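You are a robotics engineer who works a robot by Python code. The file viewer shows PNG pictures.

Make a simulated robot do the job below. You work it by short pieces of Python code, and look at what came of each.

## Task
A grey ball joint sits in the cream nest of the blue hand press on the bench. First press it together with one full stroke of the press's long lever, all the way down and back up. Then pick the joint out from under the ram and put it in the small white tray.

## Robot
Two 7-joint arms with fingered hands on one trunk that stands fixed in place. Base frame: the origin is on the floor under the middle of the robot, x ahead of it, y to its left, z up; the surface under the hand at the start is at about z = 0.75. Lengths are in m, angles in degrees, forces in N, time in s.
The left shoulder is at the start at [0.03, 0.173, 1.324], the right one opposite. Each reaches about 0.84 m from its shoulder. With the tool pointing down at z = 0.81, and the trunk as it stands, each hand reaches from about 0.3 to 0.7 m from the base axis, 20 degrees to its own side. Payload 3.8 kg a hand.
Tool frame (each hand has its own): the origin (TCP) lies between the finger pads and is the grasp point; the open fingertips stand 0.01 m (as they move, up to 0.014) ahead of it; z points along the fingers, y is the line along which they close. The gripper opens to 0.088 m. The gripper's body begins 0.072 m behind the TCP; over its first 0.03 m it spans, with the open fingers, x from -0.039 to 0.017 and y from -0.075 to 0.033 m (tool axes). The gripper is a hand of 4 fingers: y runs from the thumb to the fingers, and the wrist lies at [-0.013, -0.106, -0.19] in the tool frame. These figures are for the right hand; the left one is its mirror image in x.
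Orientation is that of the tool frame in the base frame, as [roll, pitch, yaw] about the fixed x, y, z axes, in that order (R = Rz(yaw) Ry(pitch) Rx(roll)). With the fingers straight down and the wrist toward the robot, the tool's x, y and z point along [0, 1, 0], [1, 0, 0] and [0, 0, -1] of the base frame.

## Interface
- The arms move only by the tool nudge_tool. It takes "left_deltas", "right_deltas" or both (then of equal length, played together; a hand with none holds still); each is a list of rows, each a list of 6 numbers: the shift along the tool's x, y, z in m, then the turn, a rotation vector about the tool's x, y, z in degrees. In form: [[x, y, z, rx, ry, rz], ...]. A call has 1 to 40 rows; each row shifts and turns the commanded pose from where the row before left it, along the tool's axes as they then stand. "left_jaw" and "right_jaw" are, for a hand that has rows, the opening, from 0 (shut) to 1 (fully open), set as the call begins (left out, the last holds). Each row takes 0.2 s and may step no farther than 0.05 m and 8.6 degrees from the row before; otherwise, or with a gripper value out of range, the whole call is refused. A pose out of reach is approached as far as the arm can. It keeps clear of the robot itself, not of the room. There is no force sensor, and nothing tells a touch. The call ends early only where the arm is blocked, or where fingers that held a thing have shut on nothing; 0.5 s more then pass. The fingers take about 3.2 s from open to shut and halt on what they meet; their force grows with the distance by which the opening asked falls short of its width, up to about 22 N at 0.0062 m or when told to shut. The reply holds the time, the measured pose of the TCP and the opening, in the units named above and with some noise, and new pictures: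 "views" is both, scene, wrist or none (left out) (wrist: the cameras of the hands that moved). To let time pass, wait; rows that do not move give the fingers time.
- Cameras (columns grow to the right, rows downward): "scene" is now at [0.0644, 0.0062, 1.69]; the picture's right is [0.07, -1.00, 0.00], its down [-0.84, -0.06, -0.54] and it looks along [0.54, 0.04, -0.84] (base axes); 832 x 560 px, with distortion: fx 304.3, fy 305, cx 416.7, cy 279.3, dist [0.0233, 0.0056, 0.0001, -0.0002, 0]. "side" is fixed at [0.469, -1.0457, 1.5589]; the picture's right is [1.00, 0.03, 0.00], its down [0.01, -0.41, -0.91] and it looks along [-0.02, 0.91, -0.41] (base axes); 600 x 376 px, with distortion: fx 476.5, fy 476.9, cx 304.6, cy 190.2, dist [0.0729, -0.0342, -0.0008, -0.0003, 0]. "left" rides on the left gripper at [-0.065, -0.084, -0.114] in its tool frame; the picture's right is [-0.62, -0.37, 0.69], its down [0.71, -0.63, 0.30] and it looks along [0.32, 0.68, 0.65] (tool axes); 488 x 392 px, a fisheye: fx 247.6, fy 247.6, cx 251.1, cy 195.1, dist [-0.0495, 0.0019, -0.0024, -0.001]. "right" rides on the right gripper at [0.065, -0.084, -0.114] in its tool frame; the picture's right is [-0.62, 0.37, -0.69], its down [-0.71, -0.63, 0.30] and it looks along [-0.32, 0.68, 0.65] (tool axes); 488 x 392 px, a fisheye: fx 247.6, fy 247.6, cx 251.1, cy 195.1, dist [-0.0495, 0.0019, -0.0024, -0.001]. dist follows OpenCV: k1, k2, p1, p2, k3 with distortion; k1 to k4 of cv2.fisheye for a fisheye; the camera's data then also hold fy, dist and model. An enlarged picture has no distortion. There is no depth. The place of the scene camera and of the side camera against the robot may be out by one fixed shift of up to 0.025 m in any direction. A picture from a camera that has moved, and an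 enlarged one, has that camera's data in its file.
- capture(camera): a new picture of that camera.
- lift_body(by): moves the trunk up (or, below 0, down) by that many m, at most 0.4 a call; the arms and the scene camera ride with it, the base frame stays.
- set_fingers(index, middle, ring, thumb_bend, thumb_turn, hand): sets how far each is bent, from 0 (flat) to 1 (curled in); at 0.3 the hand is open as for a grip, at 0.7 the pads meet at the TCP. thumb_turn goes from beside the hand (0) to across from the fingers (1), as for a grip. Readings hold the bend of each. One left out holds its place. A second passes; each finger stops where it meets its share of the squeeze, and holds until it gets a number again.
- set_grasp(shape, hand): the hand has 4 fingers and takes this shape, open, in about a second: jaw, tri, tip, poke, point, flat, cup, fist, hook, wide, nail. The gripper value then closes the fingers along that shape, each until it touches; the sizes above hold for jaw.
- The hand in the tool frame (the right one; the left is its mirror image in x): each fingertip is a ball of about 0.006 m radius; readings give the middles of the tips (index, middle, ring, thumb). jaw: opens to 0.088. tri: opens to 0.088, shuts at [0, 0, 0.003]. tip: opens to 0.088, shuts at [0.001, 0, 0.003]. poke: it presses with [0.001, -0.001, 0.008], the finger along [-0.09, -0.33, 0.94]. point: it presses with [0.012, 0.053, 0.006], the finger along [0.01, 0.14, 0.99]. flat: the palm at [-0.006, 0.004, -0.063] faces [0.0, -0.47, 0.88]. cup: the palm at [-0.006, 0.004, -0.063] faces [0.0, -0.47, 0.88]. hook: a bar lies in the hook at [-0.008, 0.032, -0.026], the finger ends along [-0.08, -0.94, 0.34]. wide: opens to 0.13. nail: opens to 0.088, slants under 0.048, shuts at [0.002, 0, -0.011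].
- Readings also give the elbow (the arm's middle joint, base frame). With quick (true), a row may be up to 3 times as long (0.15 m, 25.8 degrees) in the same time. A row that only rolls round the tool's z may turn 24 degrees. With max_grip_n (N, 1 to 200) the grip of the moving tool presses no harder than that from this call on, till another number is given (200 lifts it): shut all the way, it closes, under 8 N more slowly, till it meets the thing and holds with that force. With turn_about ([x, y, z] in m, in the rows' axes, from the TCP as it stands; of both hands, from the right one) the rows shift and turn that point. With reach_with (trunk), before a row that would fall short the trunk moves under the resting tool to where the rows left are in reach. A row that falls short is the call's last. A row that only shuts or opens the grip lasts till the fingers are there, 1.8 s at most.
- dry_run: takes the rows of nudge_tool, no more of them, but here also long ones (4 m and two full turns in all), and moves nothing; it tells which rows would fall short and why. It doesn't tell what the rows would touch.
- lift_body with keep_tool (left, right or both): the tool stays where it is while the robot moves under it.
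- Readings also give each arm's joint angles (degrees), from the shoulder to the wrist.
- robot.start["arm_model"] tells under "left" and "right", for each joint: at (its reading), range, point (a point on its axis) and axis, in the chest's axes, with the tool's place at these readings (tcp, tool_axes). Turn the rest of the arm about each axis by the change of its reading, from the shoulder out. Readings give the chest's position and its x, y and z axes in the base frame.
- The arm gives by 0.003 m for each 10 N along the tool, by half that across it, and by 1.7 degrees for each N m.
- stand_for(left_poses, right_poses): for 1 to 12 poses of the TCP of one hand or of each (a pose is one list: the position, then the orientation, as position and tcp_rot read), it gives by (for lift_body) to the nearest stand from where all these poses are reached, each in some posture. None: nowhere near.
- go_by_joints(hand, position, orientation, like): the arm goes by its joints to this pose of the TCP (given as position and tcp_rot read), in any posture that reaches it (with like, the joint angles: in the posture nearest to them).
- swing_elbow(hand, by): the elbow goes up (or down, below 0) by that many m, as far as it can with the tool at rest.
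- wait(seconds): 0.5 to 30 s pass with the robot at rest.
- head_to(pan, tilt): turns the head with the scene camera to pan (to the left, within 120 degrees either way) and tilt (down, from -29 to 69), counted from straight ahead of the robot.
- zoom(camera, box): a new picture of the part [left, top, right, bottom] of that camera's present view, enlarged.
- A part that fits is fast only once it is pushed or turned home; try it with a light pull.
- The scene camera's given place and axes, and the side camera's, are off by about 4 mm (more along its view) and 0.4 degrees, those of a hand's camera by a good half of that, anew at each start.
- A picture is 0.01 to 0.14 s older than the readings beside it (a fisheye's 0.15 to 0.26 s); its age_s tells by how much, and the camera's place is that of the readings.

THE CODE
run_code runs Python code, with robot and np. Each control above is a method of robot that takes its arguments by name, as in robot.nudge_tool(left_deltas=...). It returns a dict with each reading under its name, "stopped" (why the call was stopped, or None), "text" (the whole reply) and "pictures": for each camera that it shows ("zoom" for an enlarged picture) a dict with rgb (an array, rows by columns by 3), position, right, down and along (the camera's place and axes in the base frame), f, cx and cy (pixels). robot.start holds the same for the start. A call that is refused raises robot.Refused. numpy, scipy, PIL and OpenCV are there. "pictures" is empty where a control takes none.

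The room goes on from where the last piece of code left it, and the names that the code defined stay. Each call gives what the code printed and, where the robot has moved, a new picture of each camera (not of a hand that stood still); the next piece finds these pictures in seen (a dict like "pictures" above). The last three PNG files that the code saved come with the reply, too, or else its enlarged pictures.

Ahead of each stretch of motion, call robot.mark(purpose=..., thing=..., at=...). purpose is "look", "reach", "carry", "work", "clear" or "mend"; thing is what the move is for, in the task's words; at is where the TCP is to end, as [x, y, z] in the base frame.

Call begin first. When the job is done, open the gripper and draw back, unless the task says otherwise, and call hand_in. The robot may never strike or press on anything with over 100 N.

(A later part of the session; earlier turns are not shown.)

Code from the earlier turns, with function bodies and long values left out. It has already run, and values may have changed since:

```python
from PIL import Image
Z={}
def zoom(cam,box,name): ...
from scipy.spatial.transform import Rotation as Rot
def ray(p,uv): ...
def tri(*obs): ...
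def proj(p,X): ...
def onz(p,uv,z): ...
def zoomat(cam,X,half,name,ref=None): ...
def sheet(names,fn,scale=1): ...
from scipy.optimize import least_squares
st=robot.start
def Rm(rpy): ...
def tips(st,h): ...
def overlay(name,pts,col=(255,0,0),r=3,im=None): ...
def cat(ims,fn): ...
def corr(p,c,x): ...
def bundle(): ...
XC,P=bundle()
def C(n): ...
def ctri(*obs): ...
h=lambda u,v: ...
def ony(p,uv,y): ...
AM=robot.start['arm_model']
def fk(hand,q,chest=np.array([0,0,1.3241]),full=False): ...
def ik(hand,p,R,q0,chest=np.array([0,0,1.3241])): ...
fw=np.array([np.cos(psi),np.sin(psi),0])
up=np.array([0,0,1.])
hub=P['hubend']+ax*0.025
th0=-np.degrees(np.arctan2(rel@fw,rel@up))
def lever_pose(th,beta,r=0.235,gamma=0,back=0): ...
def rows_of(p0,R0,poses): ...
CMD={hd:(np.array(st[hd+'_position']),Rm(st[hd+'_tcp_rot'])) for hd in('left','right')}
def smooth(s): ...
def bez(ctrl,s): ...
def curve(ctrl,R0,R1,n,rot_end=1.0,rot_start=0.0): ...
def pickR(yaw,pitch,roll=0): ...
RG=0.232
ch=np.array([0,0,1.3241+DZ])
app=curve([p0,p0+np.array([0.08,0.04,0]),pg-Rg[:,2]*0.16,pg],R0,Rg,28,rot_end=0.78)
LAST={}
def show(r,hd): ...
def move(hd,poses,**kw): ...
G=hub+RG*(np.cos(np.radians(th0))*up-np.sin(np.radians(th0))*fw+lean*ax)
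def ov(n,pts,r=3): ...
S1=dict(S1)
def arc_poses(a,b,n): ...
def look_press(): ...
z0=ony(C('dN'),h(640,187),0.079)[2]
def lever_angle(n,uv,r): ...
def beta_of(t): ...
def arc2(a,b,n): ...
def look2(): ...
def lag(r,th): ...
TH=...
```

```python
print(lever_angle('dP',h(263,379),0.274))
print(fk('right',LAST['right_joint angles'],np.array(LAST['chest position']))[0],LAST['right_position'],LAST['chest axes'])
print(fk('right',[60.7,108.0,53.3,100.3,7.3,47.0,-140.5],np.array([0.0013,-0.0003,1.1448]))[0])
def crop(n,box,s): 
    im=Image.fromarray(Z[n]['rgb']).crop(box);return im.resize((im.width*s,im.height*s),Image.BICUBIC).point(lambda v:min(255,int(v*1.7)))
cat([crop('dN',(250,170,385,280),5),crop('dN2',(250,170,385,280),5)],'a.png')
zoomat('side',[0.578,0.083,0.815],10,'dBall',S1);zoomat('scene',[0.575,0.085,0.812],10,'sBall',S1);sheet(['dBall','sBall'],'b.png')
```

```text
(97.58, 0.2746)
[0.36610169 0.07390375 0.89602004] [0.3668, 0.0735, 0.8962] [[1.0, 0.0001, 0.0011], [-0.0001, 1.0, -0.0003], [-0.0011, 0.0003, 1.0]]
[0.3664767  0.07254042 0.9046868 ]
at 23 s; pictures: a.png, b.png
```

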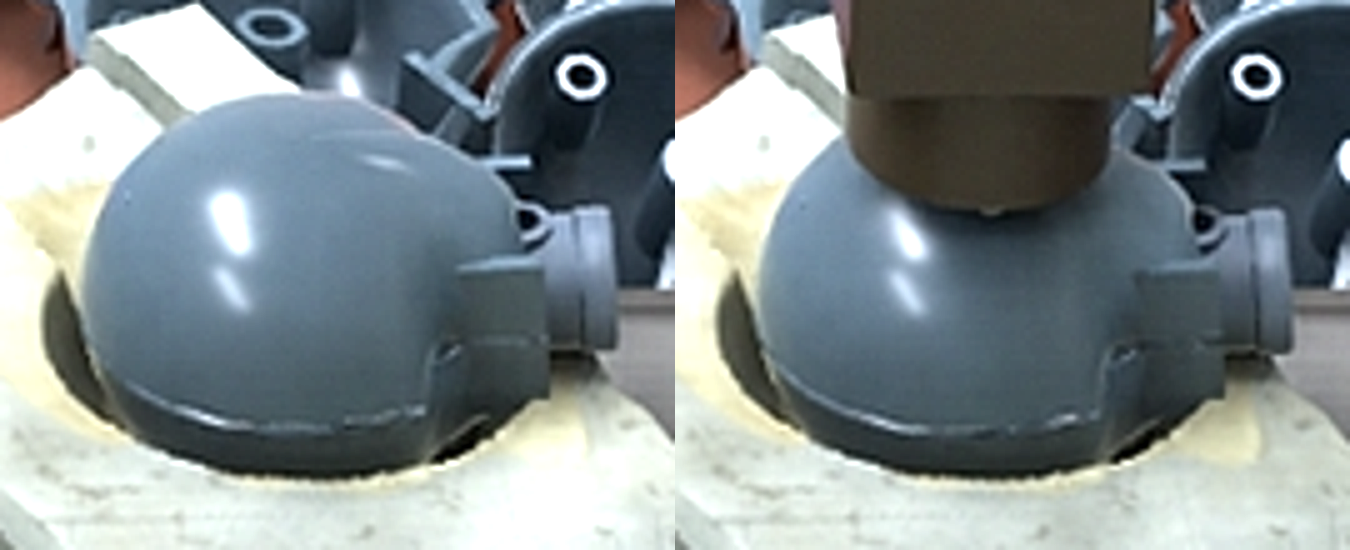

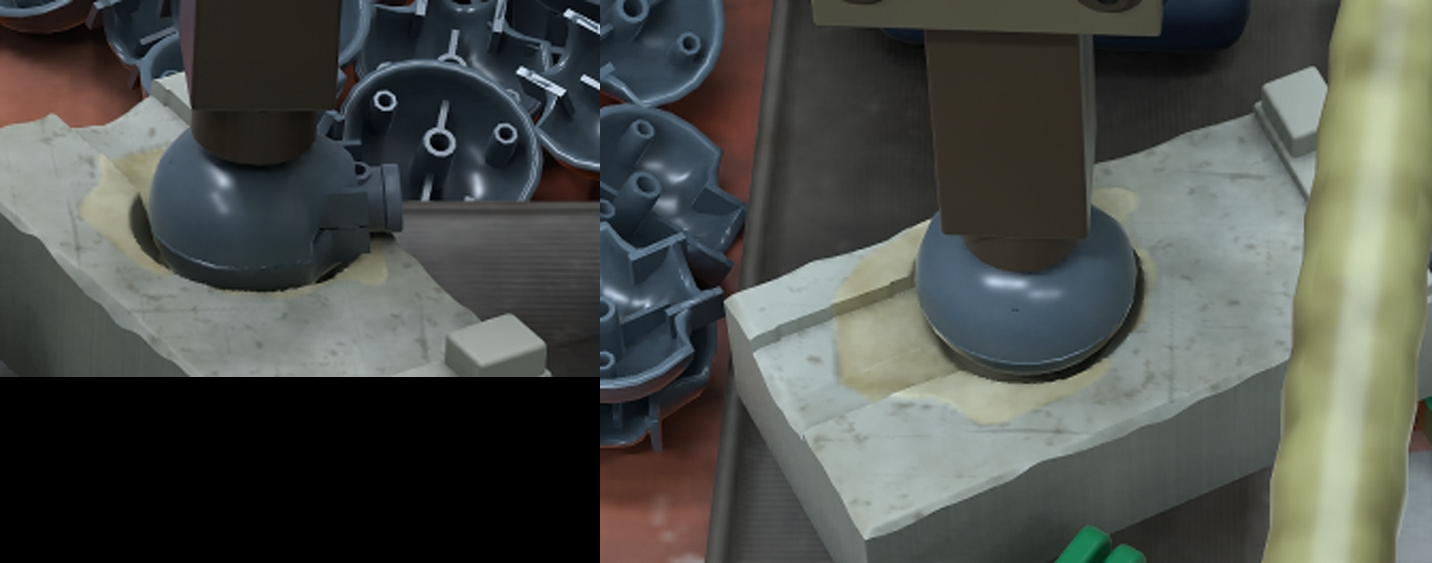

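```python
n=28
ts=[99+(th0-99)*smooth(i/n) for i in range(1,n+1)]
ps=[lever_pose(t,6+10*smooth(float(np.clip((t-30)/69,0,1))),RG) for t in ts]
d=robot.dry_run(right_deltas=rows_of(*CMD['right'],ps));print(d['text'][:200])
if d['text'].startswith('every'):
    robot.mark(purpose='work',thing="the press's long lever",at=[float(v) for v in ps[-1][0]])
    r=move('right',ps);TH=th0
    zoomat('side',[0.565,0.083,0.83],28,'dN3',S1);zoom('side',[330,130,430,260],'d3b');zoomat('scene',[0.572,0.083,0.83],22,'sN3',S1)
    sheet(['dN','dN3'],'a.png');sheet(['d3','d3b'],'b.png');sheet(['sN3'],'c.png')
```

```text
every row is in reach
right fingertips at the last pose, as now bent (base frame): [[0.676, 0.088, 1.169], [0.669, 0.087, 1.154], [0.663, 0.083, 1.142], [0.666, 0.086, 1.164]]
t 29.0 stopped None | pos [0.6729 0.0859 1.1636] err mm [1.1 2.2 1.3] rot err [ 0.3 -0.1 -0.1]
  grip 0.0 bend [0.71, 0.71, 0.72, 0.69, 1.0] tips [[0.0054, -0.0006, 0.0015], [-0.0088, 0.0002, 0.0031], [-0.0229, -0.0008, 0.0001], [-0.0024, -0.0076, 0.0022]]
  q [2.3, 60.4, 19.9, 58.9, 53.1, 37.9, 1.2] chest [0.0008, 0.0012, 1.1437]
d3b (377, 600, 3) {'position': array([ 0.469 , -1.0457,  1.5589]), 'right': array([0.9997, 0.0251, 0.    ]), 'down': array([ 0.0102, -0.4051, -0.9142]), 'along': array([-0.0229,  0.9139, -0.4052]), 'f': 1383.7, 'cx': 81.9, 'cy': 174.2, 'age_s': 0.109}
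at 29 s; pictures: scene, right, side, a.png, b.png, c.png
```

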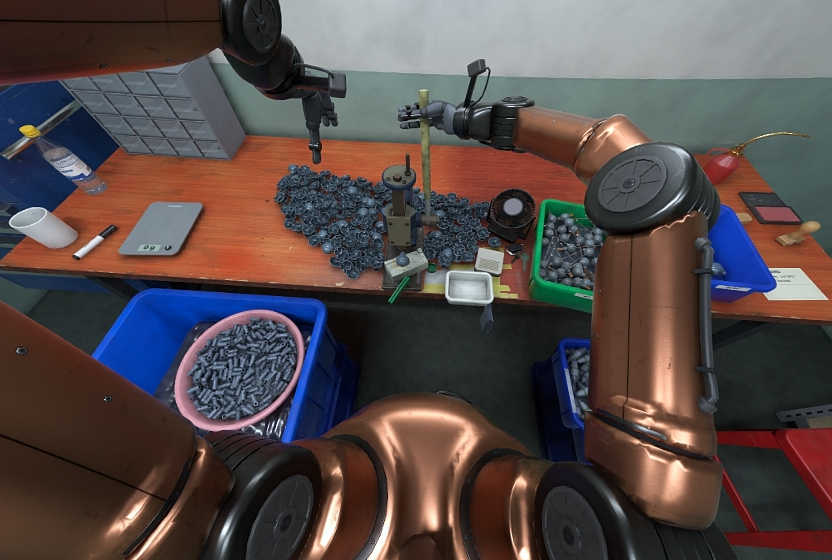

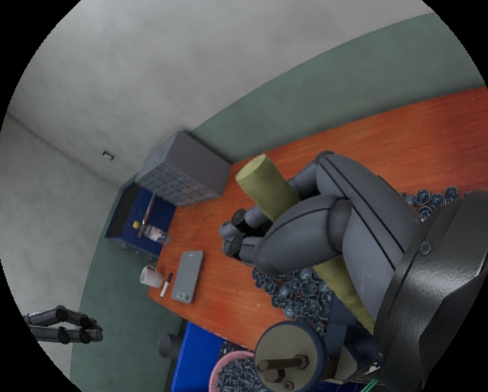

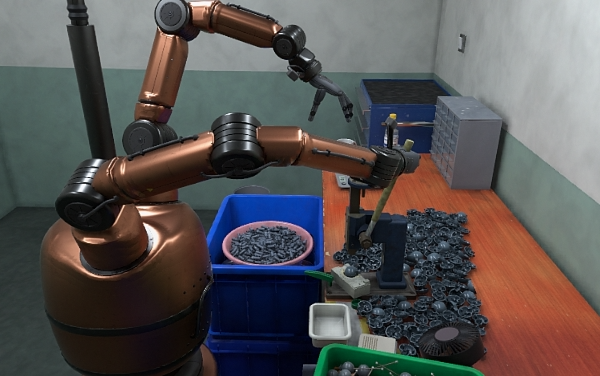

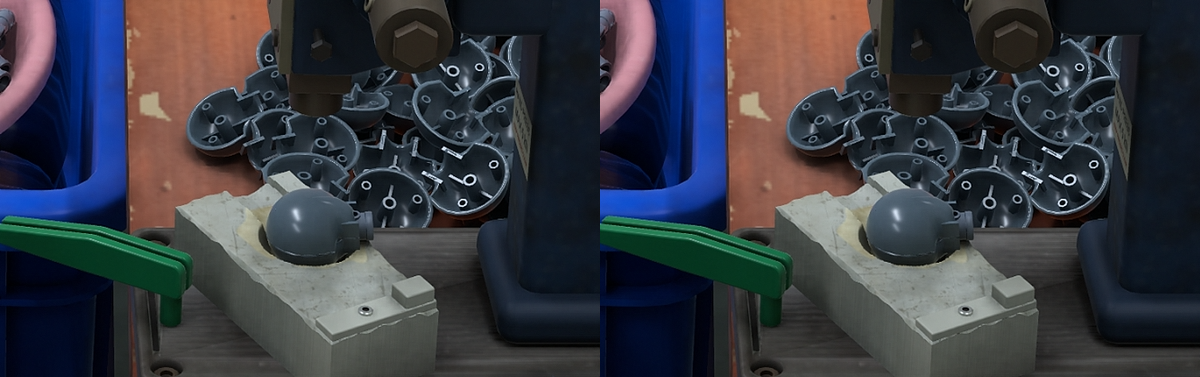

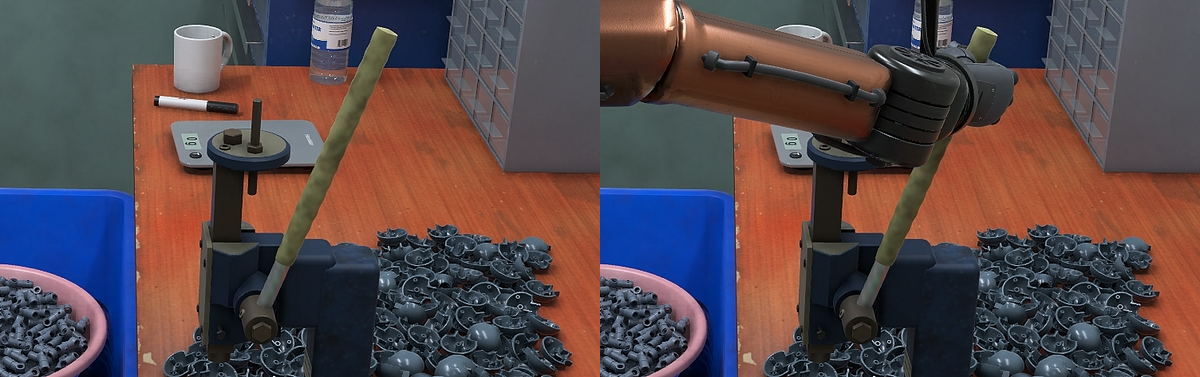

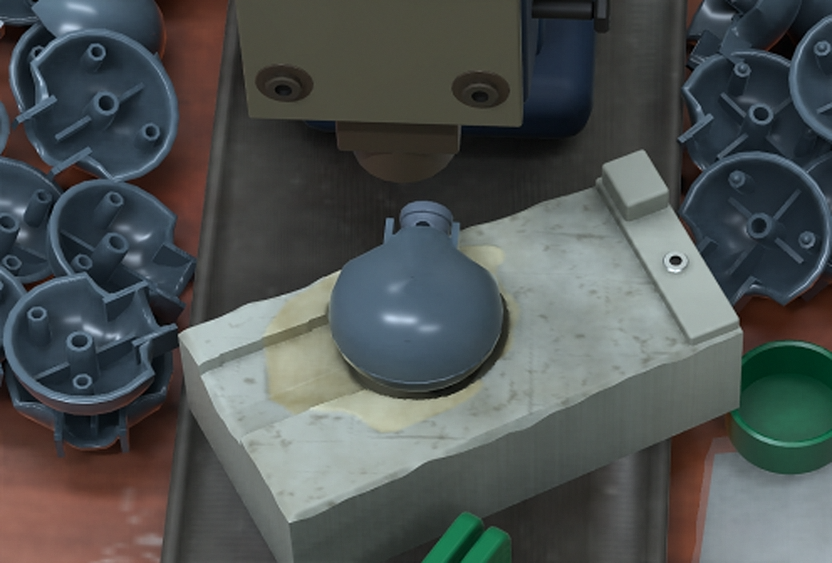

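```python
def pickRr(yaw,pitch,roll=0):
    y_,p_=np.radians([yaw,pitch])
    z=np.array([np.cos(y_)*np.cos(p_),np.sin(y_)*np.cos(p_),-np.sin(p_)]);y=-np.array([-np.sin(y_),np.cos(y_),0])
    return np.stack([np.cross(y,z),y,z],1)@Rot.from_rotvec([0,0,np.radians(roll)]).as_matrix()
def caps(a,b,r,nm,n=6): return [(np.array(a)+(np.array(b)-np.array(a))*s,r,nm) for s in np.linspace(0,1,n)]
def hand_model(tp):
    m=caps([0.008,0.024,-0.07],tp[0],0.0075,'index')+caps([-0.009,0.028,-0.072],tp[1],0.0075,'middle')+caps([-0.027,0.024,-0.07],tp[2],0.0075,'ring')
    tm=np.array([0.005,(tp[3][1]-0.03)/2-0.004,-0.042])
    m+=caps([0.007,-0.022,-0.085],tm,0.013,'thumbbase')+caps(tm,tp[3],0.0075,'thumb')
    for x in(0.002,-0.024): m+=caps([x,0.018,-0.078],[x,-0.03,-0.105],0.016,'palm')
    m+=caps([-0.013,-0.055,-0.125],[-0.013,-0.106,-0.19],0.045,'wrist')+caps([0.068,-0.088,-0.118],[0.068,-0.088,-0.118],0.024,'cam',1)
    return m
def box_d(p,c,hs,yaw):
    q=np.abs(Rot.from_euler('z',-yaw,degrees=True).apply(p-np.array(c)))-np.array(hs)
    return np.linalg.norm(np.maximum(q,0))+min(q.max(),0)
def cap_d(p,a,b,r):
    a,b=np.array(a),np.array(b);s=np.clip((p-a)@(b-a)/((b-a)@(b-a)),0,1);return np.linalg.norm(p-a-s*(b-a))-r
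OB={'head':lambda p:box_d(p,[0.63,0.094,0.937],[0.076,0.028,0.05],1.9),
'headtop':lambda p:box_d(p,[0.585,0.092,0.965],[0.026,0.04,0.026],1.9),
'ram':lambda p:box_d(p,[0.574,0.0915,0.97],[0.0125,0.0125,0.112],1.9),
'disc':lambda p:box_d(p,[0.59,0.092,1.095],[0.038,0.038,0.032],1.9),
'hub':lambda p:cap_d(p,[0.6,0.012,0.939],[0.598,0.06,0.939],0.02),
'bolt':lambda p:cap_d(p,[0.571,0.048,0.907],[0.571,0.065,0.907],0.005),
'column':lambda p:box_d(p,[0.685,0.095,0.85],[0.03,0.025,0.1],1.9),
'lever':lambda p:cap_d(p,hub,P['top'],0.011),
'nest':lambda p:box_d(p,[0.5738,0.0822,0.776],[0.0295,0.056,0.0152],32),
'nestblock':lambda p:box_d(p,[0.612,0.046,0.795],[0.007,0.006,0.008],32),
'green':lambda p:cap_d(p,[0.52,0.072,0.79],[0.446,0.113,0.785],0.011),
'bench':lambda p:box_d(p,[0.8,0,0.73],[0.3,1,0.045],0),
'lefthand':lambda p:box_d(p,[0.48,0.18,1.35],[0.09,0.07,0.15],0),
'tray':lambda p:box_d(p,[0.508,-0.099,0.77],[0.05,0.065,0.02],1)}
def clear(poses,tp,skip=()):
    m=hand_model(tp);best={}
    for i,(p,R) in enumerate(poses):
        for c,rr,nm in m:
            w=p+R@c
            for k,f in OB.items():
                if k in skip: continue
                d=f(w)-rr
                if k not in best or d<best[k][0]: best[k]=(round(float(d),4),nm,i)
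    return {k:v for k,v in sorted(best.items(),key=lambda kv:kv[1][0]) if v[0]<0.04}
print('ball',ctri(('sN3',(416,315)),('dN3',(309.5,227.5))), 'L/R',onz(C('sN3'),(329,312),0.797),onz(C('sN3'),(503,318),0.797),'front seam',onz(C('sN3'),(412,383),0.797),'neck',onz(C('sN3'),(427,213),0.799))
print('nestscrew',ctri(('sN3',(676,262)),('dN3',(365.5,310.5))),'FL',ctri(('sN3',(290,522)),('dN3',(176,206.5))))
ball=np.array([0.574,0.0915,0.797])
tp_half=[[0.005,0.033,0.005],[-0.009,0.01,-0.04],[-0.023,0.01,-0.04],[0,-0.033,0.004]]
tp_open=[[0.005,0.03,0.005],[-0.009,0.03,0.005],[-0.023,0.03,0.003],[0,-0.03,0.004]]
pg,Rg=CMD['right']
for yaw,pitch in((15,48),(25,48),(32,48),(32,54),(42,48)):
    Rp=pickRr(yaw,pitch);pp_=ball+up*0.002-Rp@np.array([0.002,0,0.005]);pre=pp_-Rp[:,2]*0.085
    ps=curve([pg,pg-Rg[:,2]*0.22,np.array([0.47,-0.08,1.05]),pre-Rp[:,2]*0.09,pre],Rg,Rp,30,rot_end=0.95,rot_start=0.22)
    print(yaw,pitch,robot.dry_run(right_deltas=rows_of(pg,Rg,ps+[(pp_,Rp),(pre,Rp),(np.array([0.515,-0.098,0.84]),pickRr(20,68)),(np.array([0.515,-0.098,0.775]),pickRr(20,68))]))['text'].split('\n')[0])
    print('  path',clear(ps,tp_open));print('  grasp',clear([(pp_,Rp)],tp_half))
    q=np.array(LAST['right_joint angles'])
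    for i,(p,R) in enumerate(ps+[(pp_,Rp),(pre,Rp),(np.array([0.515,-0.098,0.775]),pickRr(20,68))]):
        q,e=ik('right',p,R,q,ch)
        if i in(10,14,18,22,29,30,32):print('   ',i,q.round(0),round(e,1),fk('right',q,ch,True)[2][3].round(2))
```

```text
ball (array([0.5739, 0.0914, 0.7976]), [0.0001, 0.0001]) L/R [0.5735 0.111  0.797 ] [0.5748 0.0719 0.797 ] front seam [0.5555 0.0904 0.797 ] neck [0.6015 0.0916 0.799 ]
nestscrew (array([0.5929, 0.0342, 0.7972]), [0.0003, 0.0003]) FL (array([0.5195, 0.1135, 0.7925]), [0.0002, 0.0002])
15 48 every row is in reach
  path {'lever': (0.006, 'index', 0), 'head': (0.0302, 'index', 29), 'ram': (0.0372, 'index', 29)}
  grasp {'nest': (-0.0003, 'thumb', 0), 'green': (0.0091, 'ring', 0), 'nestblock': (0.0148, 'index', 0), 'bench': (0.0159, 'thumb', 0), 'ram': (0.0214, 'index', 0), 'head': (0.0241, 'palm', 0), 'headtop': (0.0295, 'cam', 0)}
    10 [ 24.  45.  26.  89.  62.  31. -20.] 0.0 [ 0.27 -0.33  1.31]
    14 [  9.  35.   9. 120. 139.  27. -88.] 0.0 [ 0.24 -0.28  1.37]
    18 [-71.  75. -61. 131. 164.  43. -42.] 0.1 [0.16 0.07 1.31]
    22 [-85.  93. -58. 115. 164.   6. -15.] 0.0 [0.09 0.14 1.22]
    29 [-78.  98. -53.  93. 164. -21. -13.] 0.0 [0.12 0.13 1.19]
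    30 [-65. 108. -54.  71. 164. -28. -13.] 0.0 [0.18 0.11 1.12]
    32 [-56.  98. -54. 102. 151.  -1. -26.] 0.0 [0.23 0.08 1.17]
25 48 every row is in reach
  path {'lever': (0.006, 'index', 0), 'head': (0.029, 'index', 29), 'ram': (0.0373, 'index', 29)}
  grasp {'nest': (-0.0003, 'thumb', 0), 'nestblock': (0.0124, 'index', 0), 'green': (0.0125, 'ring', 0), 'bench': (0.0159, 'thumb', 0), 'head': (0.0213, 'palm', 0), 'ram': (0.0221, 'index', 0), 'headtop': (0.0335, 'cam', 0)}
    10 [ 23.  46.  25.  88.  61.  33. -20.] 0.0 [ 0.27 -0.32  1.3 ]
    14 [ 15.  36.  14. 118. 130.  25. -85.] 0.0 [ 0.24 -0.3   1.36]
    18 [-60.  65. -54. 131. 164.  48. -60.] 0.1 [0.21 0.02 1.34]
    22 [-83.  96. -61. 119. 164.  21. -20.] 0.0 [0.1  0.14 1.21]
    29 [-80. 100. -57. 101. 164.  -5. -17.] 0.0 [0.11 0.14 1.18]
    30 [-69. 109. -57.  79. 164. -14. -16.] 0.0 [0.17 0.12 1.12]
    32 [-56.  98. -54. 102. 153.  -1. -28.] 0.0 [0.23 0.08 1.17]
32 48 every row is in reach
  path {'lever': (0.006, 'index', 0), 'head': (0.0292, 'index', 28), 'bolt': (0.0372, 'index', 25), 'ram': (0.0379, 'index', 29)}
  grasp {'nest': (-0.0003, 'thumb', 0), 'nestblock': (0.0122, 'index', 0), 'bench': (0.0159, 'thumb', 0), 'green': (0.0162, 'ring', 0), 'head': (0.0203, 'palm', 0), 'ram': (0.023, 'index', 0), 'bolt': (0.0368, 'palm', 0), 'headtop': (0.0372, 'cam', 0)}
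    10 [ 23.  46.  25.  87.  61.  34. -19.] 0.0 [ 0.27 -0.32  1.3 ]
    14 [ 19.  37.  18. 116. 123.  23. -82.] 0.1 [ 0.24 -0.31  1.35]
    18 [-47.  55. -43. 130. 164.  47. -78.] 0.1 [ 0.24 -0.05  1.36]
    22 [-81.  97. -63. 121. 164.  30. -25.] 0.0 [0.11 0.14 1.2 ]
    29 [-80. 102. -59. 106. 164.   6. -20.] 0.0 [0.11 0.14 1.17]
    30 [-70. 111. -59.  84. 164.  -3. -18.] 0.0 [0.16 0.12 1.11]
    32 [-56.  98. -54. 102. 154.  -1. -29.] 0.0 [0.23 0.08 1.17]
32 54 every row is in reach
  path {'lever': (0.006, 'index', 0), 'head': (0.0213, 'index', 27), 'bolt': (0.027, 'index', 25), 'ram': (0.0322, 'index', 29)}
  grasp {'nest': (-0.0001, 'thumb', 0), 'head': (0.0112, 'palm', 0), 'nestblock': (0.0122, 'index', 0), 'bench': (0.0161, 'thumb', 0), 'ram': (0.0184, 'palm', 0), 'green': (0.0205, 'ring', 0), 'headtop': (0.0287, 'cam', 0), 'bolt': (0.029, 'palm', 0)}
    10 [ 22.  46.  24.  87.  59.  34. -18.] 0.0 [ 0.27 -0.32  1.31]
    14 [ 18.  36.  18. 115. 120.  20. -78.] 0.1 [ 0.24 -0.31  1.35]
    18 [-45.  51. -39. 127. 164.  38. -82.] 0.1 [ 0.23 -0.07  1.38]
    22 [-76.  86. -59. 118. 164.  21. -39.] 0.0 [0.14 0.11 1.25]
    29 [-75.  95. -56. 102. 164.  -2. -32.] 0.0 [0.14 0.13 1.21]
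    30 [-66. 105. -55.  81. 164.  -9. -28.] 0.0 [0.18 0.11 1.14]
    32 [-56.  98. -54. 102. 159.  -1. -34.] 0.0 [0.23 0.08 1.17]
42 48 every row is in reach
  path {'lever': (0.006, 'index', 0), 'head': (0.0309, 'index', 28), 'bolt': (0.0328, 'index', 25), 'ram': (0.0392, 'index', 29)}
  grasp {'nest': (-0.0003, 'thumb', 0), 'nestblock': (0.0131, 'index', 0), 'bench': (0.0159, 'thumb', 0), 'head': (0.0185, 'palm', 0), 'green': (0.0225, 'ring', 0), 'ram': (0.0249, 'index', 0), 'bolt': (0.0327, 'palm', 0)}
    10 [ 23.  46.  24.  86.  59.  35. -19.] 0.0 [ 0.27 -0.32  1.3 ]
    14 [ 26.  39.  25. 113. 112.  20. -77.] 0.1 [ 0.24 -0.33  1.33]
    18 [ -19.   44.  -16.  128.  164.   42. -105.] 0.1 [ 0.27 -0.18  1.36]
    22 [-75.  97. -65. 123. 164.  43. -33.] 0.0 [0.14 0.13 1.2 ]
    29 [-79. 105. -63. 110. 164.  21. -25.] 0.0 [0.12 0.14 1.15]
    30 [-71. 114. -63.  89. 164.  11. -20.] 0.0 [0.15 0.12 1.1 ]
    32 [-56.  98. -54. 102. 155.  -1. -30.] 0.0 [0.23 0.08 1.17]
at 29 s; pictures: scene, side
```

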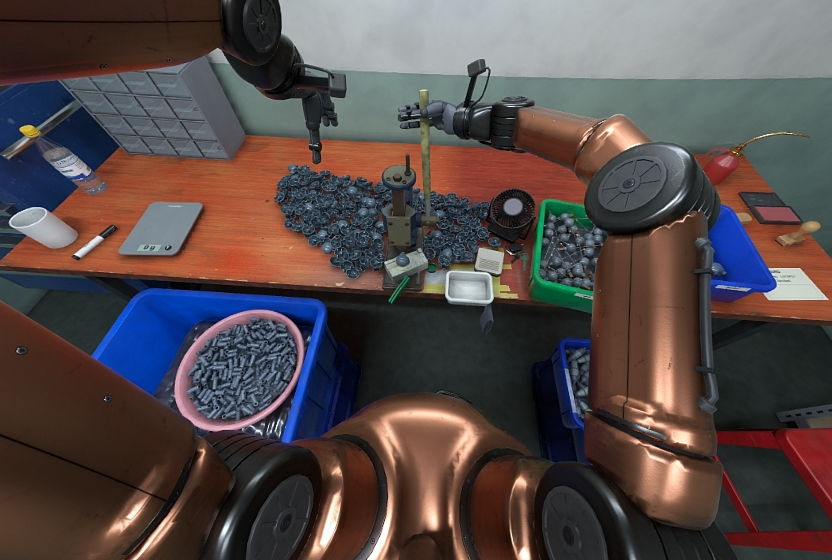

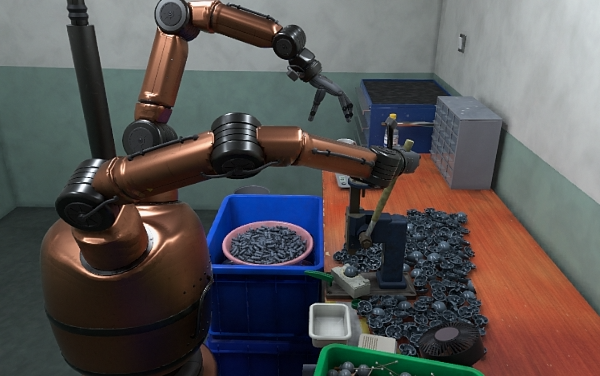

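```python
YAW,PITCH=30,49
Rp=pickRr(YAW,PITCH);pp_=ball+up*0.002-Rp@np.array([0.002,0,0.005]);pre=pp_-Rp[:,2]*0.085
for seed in([0,90,0,100,20,-60,0],[20,90,30,100,-10,-70,0],[-20,90,-20,100,40,-50,0],[-40,80,-30,100,40,-40,0]):
    q,e=ik('right',pre,Rp,np.array(seed,float),ch);q2,e2=ik('right',pp_,Rp,q,ch)
    print(q.round(0),round(e,1),fk('right',q,ch,True)[2][3].round(2),q2.round(0))
qL=np.array(LAST['right_joint angles'])
qW,e=ik('right',pg-Rg[:,2]*0.09,Rg,qL,ch);print(qL,qW.round(0))
def track(poses,q,w=np.ones(7),bias=0,qb=None,sub=3):
    lo,hi=np.array(AM['right']['range']).T;out=[];pprev,Rprev=fk('right',q,ch)
    for p,R in poses:
        for it in range(sub):
            pc,Rc=fk('right',q,ch);J=np.zeros((6,7))
            for j in range(7):
                dq=q.copy();dq[j]+=0.01;p2,R2=fk('right',dq,ch)
                J[:,j]=np.concatenate([p2-pc,0.3*Rot.from_matrix(R2@Rc.T).as_rotvec()])/np.radians(0.01)
            e=np.concatenate([p-pc,0.3*Rot.from_matrix(R@Rc.T).as_rotvec()])/(sub-it)
            W=np.diag(w);Ji=W@J.T@np.linalg.inv(J@W@J.T+1e-5*np.eye(6))
            d=Ji@e
            if bias: d+=(np.eye(7)-Ji@J)@(bias*np.radians((qb if qb is not None else (lo+hi)/2)-q))
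            q=np.clip(q+np.degrees(d),lo,hi)
        out.append(q.copy())
    return np.array(out)
print(track(app,np.array(st['right_joint angles']))[-1].round(1),'real [4.4, 61.1, 24.4, 59.4, 48.7, 35.6, 2.2]')
print(track(arc_poses(th0,35,16),np.array([4.4, 61.1, 24.4, 59.4, 48.7, 35.6, 2.2]))[-1].round(1),'real [53.9, 99.8, 82.1, 119.7, 31.5, -2.7, -85.3]')
```

```text
[ -8.  76.  26. 104.  52. -80.  15.] 0.0 [ 0.34 -0.13  1.21] [-10.  89.  23.  82.  49. -72.  10.]
[ 13.  93.  51. 104.  31. -99.  -6.] 0.0 [ 0.35 -0.2   1.09] [  7. 102.  48.  82.  27. -87.  -9.]
[-29.  71.   2. 104.  63. -61.  28.] 0.0 [ 0.31 -0.05  1.26] [-27.  86.   1.  82.  65. -57.  21.]
[-42.  72. -12. 104.  69. -49.  34.] 0.0 [ 0.27 -0.    1.28] [-37.  86. -12.  82.  73. -47.  26.]
[ 2.3 60.4 19.9 58.9 53.1 37.9  1.2] [ 9. 60. 17. 53. 50. 49.  4.]
[ 4.5 60.9 24.2 59.5 48.8 36.   2.5] real [4.4, 61.1, 24.4, 59.4, 48.7, 35.6, 2.2]
[ 54.1  99.7  82.2 119.9  32.8  -2.8 -86.3] real [53.9, 99.8, 82.1, 119.7, 31.5, -2.7, -85.3]
at 29 s; pictures: none, as the robot has not moved
```

```python
qP,e=ik('right',pre,Rp,np.array([-18,73,14,104,57,-71,21.]),ch)
qP2,_=ik('right',pre-Rp[:,2]*0.05-fw*0.03,Rp,qP,ch)
qW1,_=ik('right',pg-Rg[:,2]*0.03,Rg,qL,ch)
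qW1=qL+(qW1-qL)*6
print(qP.round(0),qP2.round(0),qW1.round(0))
def jpath(ctrl,n,pA,RA,pB,RB):
    a=fk('right',ctrl[0],ch);b=fk('right',ctrl[-1],ch);out=[]
    dA=Rot.from_matrix(RA@a[1].T).as_rotvec();dB=Rot.from_matrix(RB@b[1].T).as_rotvec()
    for i in range(1,n+1):
        s=smooth(i/n);p,R=fk('right',bez(ctrl,s),ch)
        R=(Rot.from_rotvec((1-s)*dA+s*dB)*Rot.from_matrix(R)).as_matrix()
        out.append((p+(1-s)*(pA-a[0])+s*(pB-b[0]),R))
    return out
qL0,_=ik('right',pg,Rg,qL,ch)
qW1=qL0+(ik('right',pg-Rg[:,2]*0.02,Rg,qL0,ch)[0]-qL0)*7
for qM in([15,50,15,100,55,15,8],[20,55,15,105,55,10,8],[10,50,15,105,55,0,8]):
    ps=jpath([qL0,qW1,np.array(qM,float),qP2,qP],30,pg,Rg,pre,Rp)
    rw=np.array(rows_of(pg,Rg,ps))
    print(qM,'len',np.linalg.norm(rw[:,:3],axis=1).sum().round(3),np.linalg.norm(rw[:,3:],axis=1).sum().round(0),np.linalg.norm(rw[:,:3],axis=1).max().round(3),np.linalg.norm(rw[:,3:],axis=1).max().round(1))
    print('  ',clear(ps,tp_open))
    print('  ',[p.round(2).tolist() for p,R in ps[2::3]])
    print('  ',track(ps,qL)[-1].round(0),track(ps,qL,bias=0.02)[-1].round(0))
print(np.degrees(Rot.from_matrix(Rg.T@Rp).magnitude()))
```

```text
[-18.  73.  15. 104.  58. -71.  22.] [-19.  65.  17. 120.  60. -77.  28.] [18. 56. 16. 55. 50. 56.  2.]
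[15, 50, 15, 100, 55, 15, 8] len 0.418 94.0 0.034 6.6
   {'headtop': (-0.0209, 'thumb', 15), 'hub': (-0.0179, 'index', 15), 'head': (-0.0157, 'thumb', 15), 'lever': (-0.008, 'thumb', 11), 'ram': (-0.0062, 'thumb', 16), 'disc': (0.0038, 'cam', 16), 'bolt': (0.0116, 'thumb', 16), 'column': (0.0238, 'index', 14)}
   [[0.67, 0.07, 1.16], [0.68, 0.04, 1.15], [0.67, 0.02, 1.11], [0.66, 0.03, 1.05], [0.62, 0.05, 0.96], [0.56, 0.06, 0.89], [0.52, 0.05, 0.87], [0.51, 0.06, 0.87], [0.52, 0.06, 0.87], [0.52, 0.06, 0.87]]
   [-19.  73.  13. 104.  59. -70.  22.] [-28.  71.   3. 104.  63. -62.  27.]
[20, 55, 15, 105, 55, 10, 8] len 0.44 97.0 0.036 6.6
   {'hub': (-0.0131, 'thumb', 14), 'lever': (-0.0118, 'thumb', 11), 'headtop': (-0.0094, 'thumb', 14), 'head': (-0.0042, 'thumb', 15), 'bolt': (-0.0004, 'thumb', 15), 'ram': (0.0106, 'thumb', 15), 'disc': (0.0201, 'cam', 16), 'column': (0.0362, 'index', 13)}
   [[0.67, 0.07, 1.16], [0.68, 0.04, 1.15], [0.67, 0.02, 1.1], [0.65, 0.02, 1.02], [0.6, 0.04, 0.92], [0.54, 0.04, 0.87], [0.51, 0.05, 0.86], [0.51, 0.05, 0.87], [0.52, 0.06, 0.87], [0.52, 0.06, 0.87]]
   [-18.  73.  14. 104.  58. -71.  22.] [-28.  71.   3. 104.  63. -62.  27.]
[10, 50, 15, 105, 55, 0, 8] len 0.412 91.0 0.034 6.5
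   {'headtop': (-0.0274, 'thumb', 14), 'hub': (-0.025, 'index', 15), 'head': (-0.0205, 'thumb', 15), 'lever': (-0.0077, 'thumb', 10), 'ram': (-0.0056, 'thumb', 15), 'disc': (-0.0027, 'cam', 16), 'bolt': (0.0111, 'index', 16), 'column': (0.0199, 'index', 13)}
   [[0.67, 0.07, 1.16], [0.68, 0.04, 1.15], [0.67, 0.03, 1.11], [0.66, 0.04, 1.04], [0.61, 0.05, 0.95], [0.55, 0.06, 0.89], [0.52, 0.05, 0.88], [0.51, 0.06, 0.87], [0.52, 0.06, 0.87], [0.52, 0.06, 0.87]]
   [-20.  73.  13. 104.  59. -70.  22.] [-28.  71.   3. 104.  63. -62.  27.]
76.32385528359981
at 29 s; pictures: none, as the robot has not moved
```

```python
def vbox(p,c,hs,yaw):
    cs,sn=np.cos(np.radians(yaw)),np.sin(np.radians(yaw));Rz=np.array([[cs,-sn,0],[sn,cs,0],[0,0,1]])
    q=np.abs((p-np.array(c))@Rz)-np.array(hs)
    return np.linalg.norm(np.maximum(q,0),axis=-1)+np.minimum(q.max(-1),0)
def vcap(p,a,b,r):
    a,b=np.array(a),np.array(b);s=np.clip((p-a)@(b-a)/((b-a)@(b-a)),0,1);return np.linalg.norm(p-a-np.asarray(s)[...,None]*(b-a),axis=-1)-r
box_d,cap_d=vbox,vcap
def vfk(Q):
    m=AM['right'];n=len(Q);R=np.tile(np.eye(3),(n,1,1));t=np.zeros((n,3))
    for i in range(7):
        p=np.array(m['point'][i]);a=np.array(m['axis'][i]);a=a/np.linalg.norm(a)
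        Ri=Rot.from_rotvec(np.radians(Q[:,i]-m['at'][i])[:,None]*a).as_matrix()
        t=t+np.einsum('nij,nj->ni',R,p-Ri@p);R=R@Ri
    return R@np.array(m['tcp'])+t+ch,R@np.array(m['tool_axes']).T
tp_open=[[0.005,0.04,0.005],[-0.009,0.04,0.005],[-0.023,0.04,0.003],[0,-0.04,0.004]]
hm=hand_model(tp_open);HC=np.array([c for c,_,_ in hm]);HR=np.array([r_ for _,r_,_ in hm])
from scipy.special import comb
N=40;ss=np.linspace(0,1,N+1);deg=6
B=np.stack([comb(deg,k)*ss**k*(1-ss)**(deg-k) for k in range(deg+1)],1)
def resid(x):
    Q=B@np.vstack([qL0,x.reshape(-1,7),qP]);p,R=vfk(Q)
    W=p[:,None,:]+np.einsum('nij,kj->nki',R,HC)
    r=[np.diff(p,axis=0).ravel()*10,Rot.from_matrix(np.transpose(R[:-1],(0,2,1))@R[1:]).as_rotvec().ravel()*2,np.radians(np.diff(Q,axis=0)).ravel()*0.6]
    for k in('head','headtop','ram','disc','hub','bolt','lever','lefthand','green'):
        d=(OB[k](W)-HR).min(1)
        need=np.minimum(0.03,0.008+ss*0.1) if k=='lever' else 0.03-0.003*(ss>0.85)
        r.append(np.maximum(need-d,0)*60)
    return np.concatenate(r)
x0=np.array([qW1,[25,50,18,75,55,45,0],[22,50,18,105,55,20,5],[5,58,18,122,57,-25,15],qP2]).ravel()
s=least_squares(resid,x0,max_nfev=80)
ctrl=np.vstack([qL0,s.x.reshape(-1,7),qP]);print(ctrl.round(0),s.cost)
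ps=jpath(list(ctrl),28,pg,Rg,pre,Rp)
rw=np.array(rows_of(pg,Rg,ps))
print('len',np.linalg.norm(rw[:,:3],axis=1).sum().round(3),np.linalg.norm(rw[:,3:],axis=1).sum().round(0),np.linalg.norm(rw[:,:3],axis=1).max().round(3),np.linalg.norm(rw[:,3:],axis=1).max().round(1))
print(clear(ps,tp_open))
Q=track(ps,qL)
for i,(p,R) in enumerate(ps):
    W=p+HC@R.T
    print(i,p.round(3),Q[i].round(0),round((OB['lever'](W)-HR).min(),3),(R.T@(G-p)).round(3))
print(robot.dry_run(right_deltas=rw.tolist())['text'])
```

```text
[[  3.  60.  20.  59.  53.  37.   1.]
 [ 22.  50.  39.  83.  50.  13. -10.]
 [-23.  39. -36.  60.  13.  56.  68.]
 [ 78.  57. 131. 136.  77. -54. -95.]
 [  4.  47. -10. 116. -12. -53.  77.]
 [ -4.  58.  20. 118.  53. -54.  10.]
 [-18.  73.  15. 104.  58. -71.  22.]] 0.3680057562468272
len 0.422 79.0 0.025 5.1
{'lever': (0.0099, 'index', 0), 'head': (0.0273, 'thumb', 21), 'disc': (0.0299, 'thumb', 6), 'hub': (0.0299, 'index', 17), 'bolt': (0.0311, 'thumb', 20), 'headtop': (0.0345, 'thumb', 18)}
0 [0.672 0.081 1.162] [ 3. 60. 20. 60. 54. 37.  0.] 0.01 [-0.006  0.002 -0.039]
1 [0.674 0.075 1.161] [ 4. 59. 21. 61. 54. 36. -1.] 0.011 [-0.005  0.002 -0.032]
2 [0.675 0.065 1.159] [ 5. 58. 21. 63. 55. 34. -1.] 0.013 [-0.002  0.002 -0.022]
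3 [0.675 0.054 1.156] [ 5. 56. 20. 66. 55. 33. -1.] 0.016 [ 0.001  0.002 -0.012]
4 [0.673 0.043 1.151] [ 6. 55. 19. 68. 54. 32. -1.] 0.018 [ 0.008  0.002 -0.001]
5 [0.671 0.031 1.144] [ 6. 53. 18. 70. 54. 30. -0.] 0.02 [0.016 0.001 0.01 ]
6 [0.668 0.02  1.135] [ 6. 51. 16. 73. 53. 29.  1.] 0.024 [ 0.028 -0.001  0.019]
7 [0.664 0.01  1.124] [ 6. 49. 15. 76. 53. 26.  0.] 0.028 [ 0.041 -0.004  0.025]
8 [0.659 0.002 1.111] [ 7. 48. 15. 80. 54. 23. -1.] 0.031 [ 0.058 -0.008  0.029]
9 [ 0.652 -0.003  1.095] [ 9. 47. 17. 84. 55. 17. -5.] 0.032 [ 0.076 -0.012  0.028]
10 [ 0.643 -0.007  1.077] [ 13.  47.  23.  89.  58.   9. -11.] 0.033 [ 0.096 -0.014  0.025]
11 [ 0.633 -0.01   1.058] [ 20.  49.  34.  95.  58.  -2. -17.] 0.035 [ 0.118 -0.015  0.019]
12 [ 0.621 -0.012  1.038] [ 27.  53.  44. 100.  51. -15. -16.] 0.037 [ 0.142 -0.016  0.011]
13 [ 0.608 -0.016  1.018] [ 29.  55.  48. 105.  45. -26. -12.] 0.039 [ 0.166 -0.017  0.002]
14 [ 0.595 -0.019  0.997] [ 30.  57.  48. 109.  41. -35.  -8.] 0.041 [ 0.19  -0.018 -0.008]
15 [ 0.584 -0.022  0.976] [ 29.  59.  47. 112.  38. -44.  -5.] 0.042 [ 0.212 -0.021 -0.018]
16 [ 0.575 -0.023  0.957] [ 27.  61.  46. 114.  36. -52.  -2.] 0.041 [ 0.232 -0.022 -0.031]
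17 [ 0.567 -0.021  0.94 ] [ 25.  64.  45. 115.  35. -58.   1.] 0.041 [ 0.247 -0.02  -0.044]
18 [ 0.561 -0.016  0.926] [ 22.  66.  43. 115.  35. -64.   2.] 0.044 [ 0.259 -0.015 -0.059]
19 [ 0.556 -0.007  0.914] [ 19.  69.  42. 114.  36. -69.   3.] 0.049 [ 0.266 -0.004 -0.075]
20 [0.55  0.005 0.903] [ 16.  71.  41. 113.  38. -74.   4.] 0.047 [ 0.272  0.011 -0.092]
21 [0.543 0.018 0.894] [ 13.  74.  40. 111.  39. -78.   4.] 0.048 [ 0.275  0.03  -0.109]
22 [0.535 0.031 0.885] [ 10.  76.  40. 110.  41. -81.   4.] 0.051 [ 0.278  0.048 -0.123]
23 [0.528 0.043 0.877] [  7.  78.  39. 108.  43. -84.   4.] 0.058 [ 0.281  0.065 -0.133]
24 [0.524 0.051 0.871] [  5.  80.  39. 106.  43. -86.   5.] 0.063 [ 0.283  0.078 -0.139]
25 [0.522 0.057 0.868] [  3.  82.  39. 105.  43. -88.   5.] 0.067 [ 0.285  0.087 -0.139]
26 [0.522 0.06  0.866] [  2.  83.  38. 104.  43. -89.   6.] 0.069 [ 0.286  0.092 -0.138]
27 [0.522 0.061 0.866] [  2.  83.  38. 104.  43. -89.   6.] 0.069 [ 0.287  0.094 -0.137]
every row is in reach
right fingertips at the last pose, as now bent (base frame): [[0.527, 0.066, 0.868], [0.518, 0.059, 0.858], [0.507, 0.054, 0.851], [0.519, 0.068, 0.863]]
at 29 s; pictures: scene, side
```

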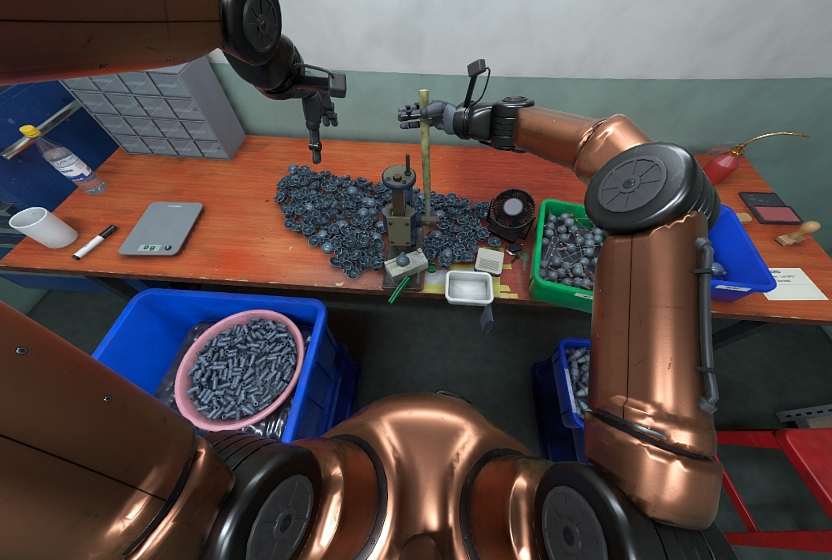

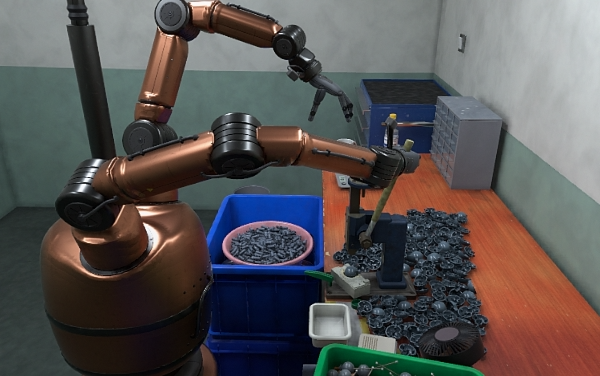

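```python
robot.mark(purpose='clear',thing="the press's long lever",at=[float(v) for v in pg])
r=move('right',[CMD['right']],right_jaw=0.7)
if r['right_grip_width']>0.045:
    robot.mark(purpose='reach',thing='the grey ball joint',at=[float(v) for v in pp_])
    r=move('right',ps,right_jaw=0.85)
    if not r['stopped']:
        r=robot.set_grasp(shape='tip',hand='right');show(r,'right')
```

```text
t 30.3 stopped None | pos [0.6723 0.0862 1.1629] err mm [0.5 2.5 0.6] rot err [ 0.1 -0.3 -0.1]
  grip 0.0627 bend [0.41, 0.42, 0.42, 0.42, 0.99] tips [[0.0049, 0.0364, 0.0037], [-0.009, 0.0374, 0.005], [-0.0233, 0.0363, 0.0009], [0.0, -0.0384, 0.0026]]
  q [2.4, 60.2, 20.0, 59.2, 53.1, 37.6, 0.9] chest [0.0004, 0.001, 1.1437]
t 36.2 stopped None | pos [0.5231 0.0616 0.8654] err mm [ 1.5  0.4 -0.2] rot err [ 0.3  0.3 -0.2]
  grip 0.0763 bend [0.36, 0.36, 0.36, 0.36, 0.98] tips [[0.005, 0.0437, 0.0036], [-0.0096, 0.0428, 0.0039], [-0.0228, 0.0432, 0.0006], [-0.0002, -0.0436, 0.0033]]
  q [2.5, 82.9, 38.5, 104.2, 42.6, -89.3, 6.3] chest [0.0004, 0.0011, 1.1438]
t 37.1 stopped None | pos [0.5231 0.0616 0.8657] err mm [1.5 0.4 0.1] rot err [ 0.3  0.3 -0.2]
  grip 0.0843 bend [0.33, 0.91, 0.92, 0.33, 0.98] tips [[0.0007, 0.0466, 0.0024], [-0.007, -0.0032, -0.0381], [-0.0217, -0.0062, -0.0424], [0.0, -0.0503, 0.001]]
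  q [2.5, 82.9, 38.5, 104.2, 42.6, -89.3, 6.3] chest [0.0003, 0.0011, 1.1438]
at 37 s; pictures: scene, right, side
```

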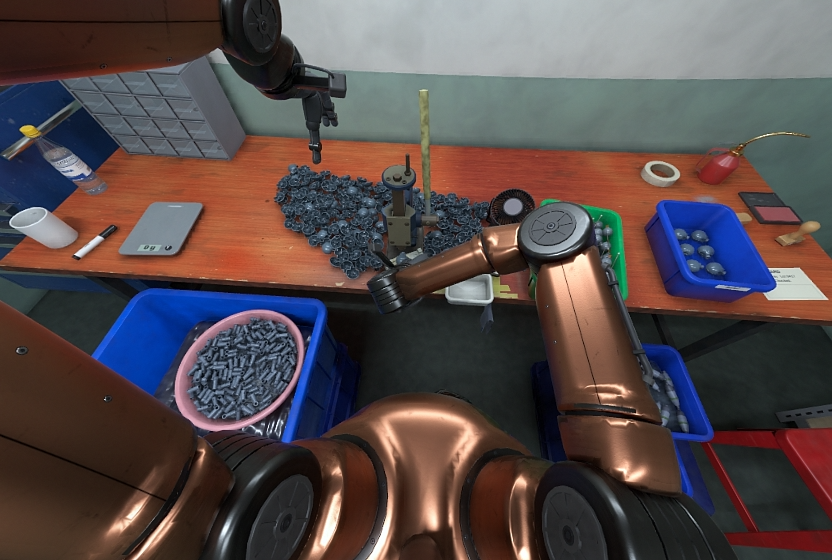

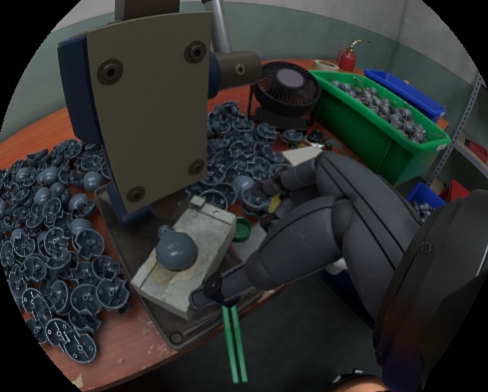

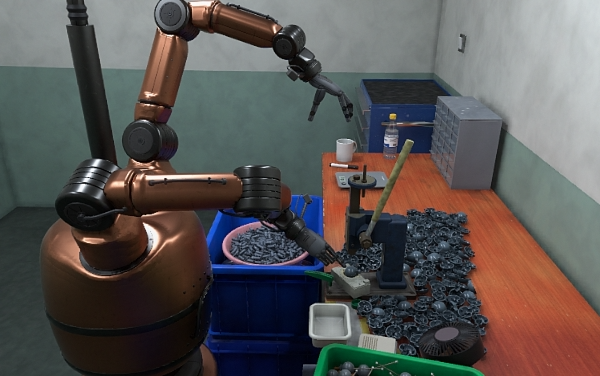

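```python
S2=dict(S1);S2.update(seen)
T2=tips(LAST,'right')
zoomat('right',ball,55,'rN',S2);zoomat('right',[0.555,0.09,0.93],90,'rP',S2);zoomat('side',[0.545,0.07,0.84],32,'dF',S2);zoomat('left',[0.54,0.08,0.83],35,'lN',S2)
pp=list(P.values())+[ball]
def big(im,s=2): return im.resize((im.width*s,im.height*s),Image.LANCZOS)
cat([big(ov('rN',pp+list(T2),2)),big(ov('rP',pp+list(T2),2))],'a.png');cat([big(ov('dF',pp+list(T2),2))],'b.png');cat([big(ov('lN',pp+list(T2),2))],'c.png')
print(T2.round(4))
```

```text
[[0.5485 0.0224 0.8642]
 [0.4953 0.049  0.8897]
 [0.4818 0.0445 0.8832]
 [0.4983 0.1053 0.8651]]
at 37 s; pictures: a.png, b.png, c.png
```

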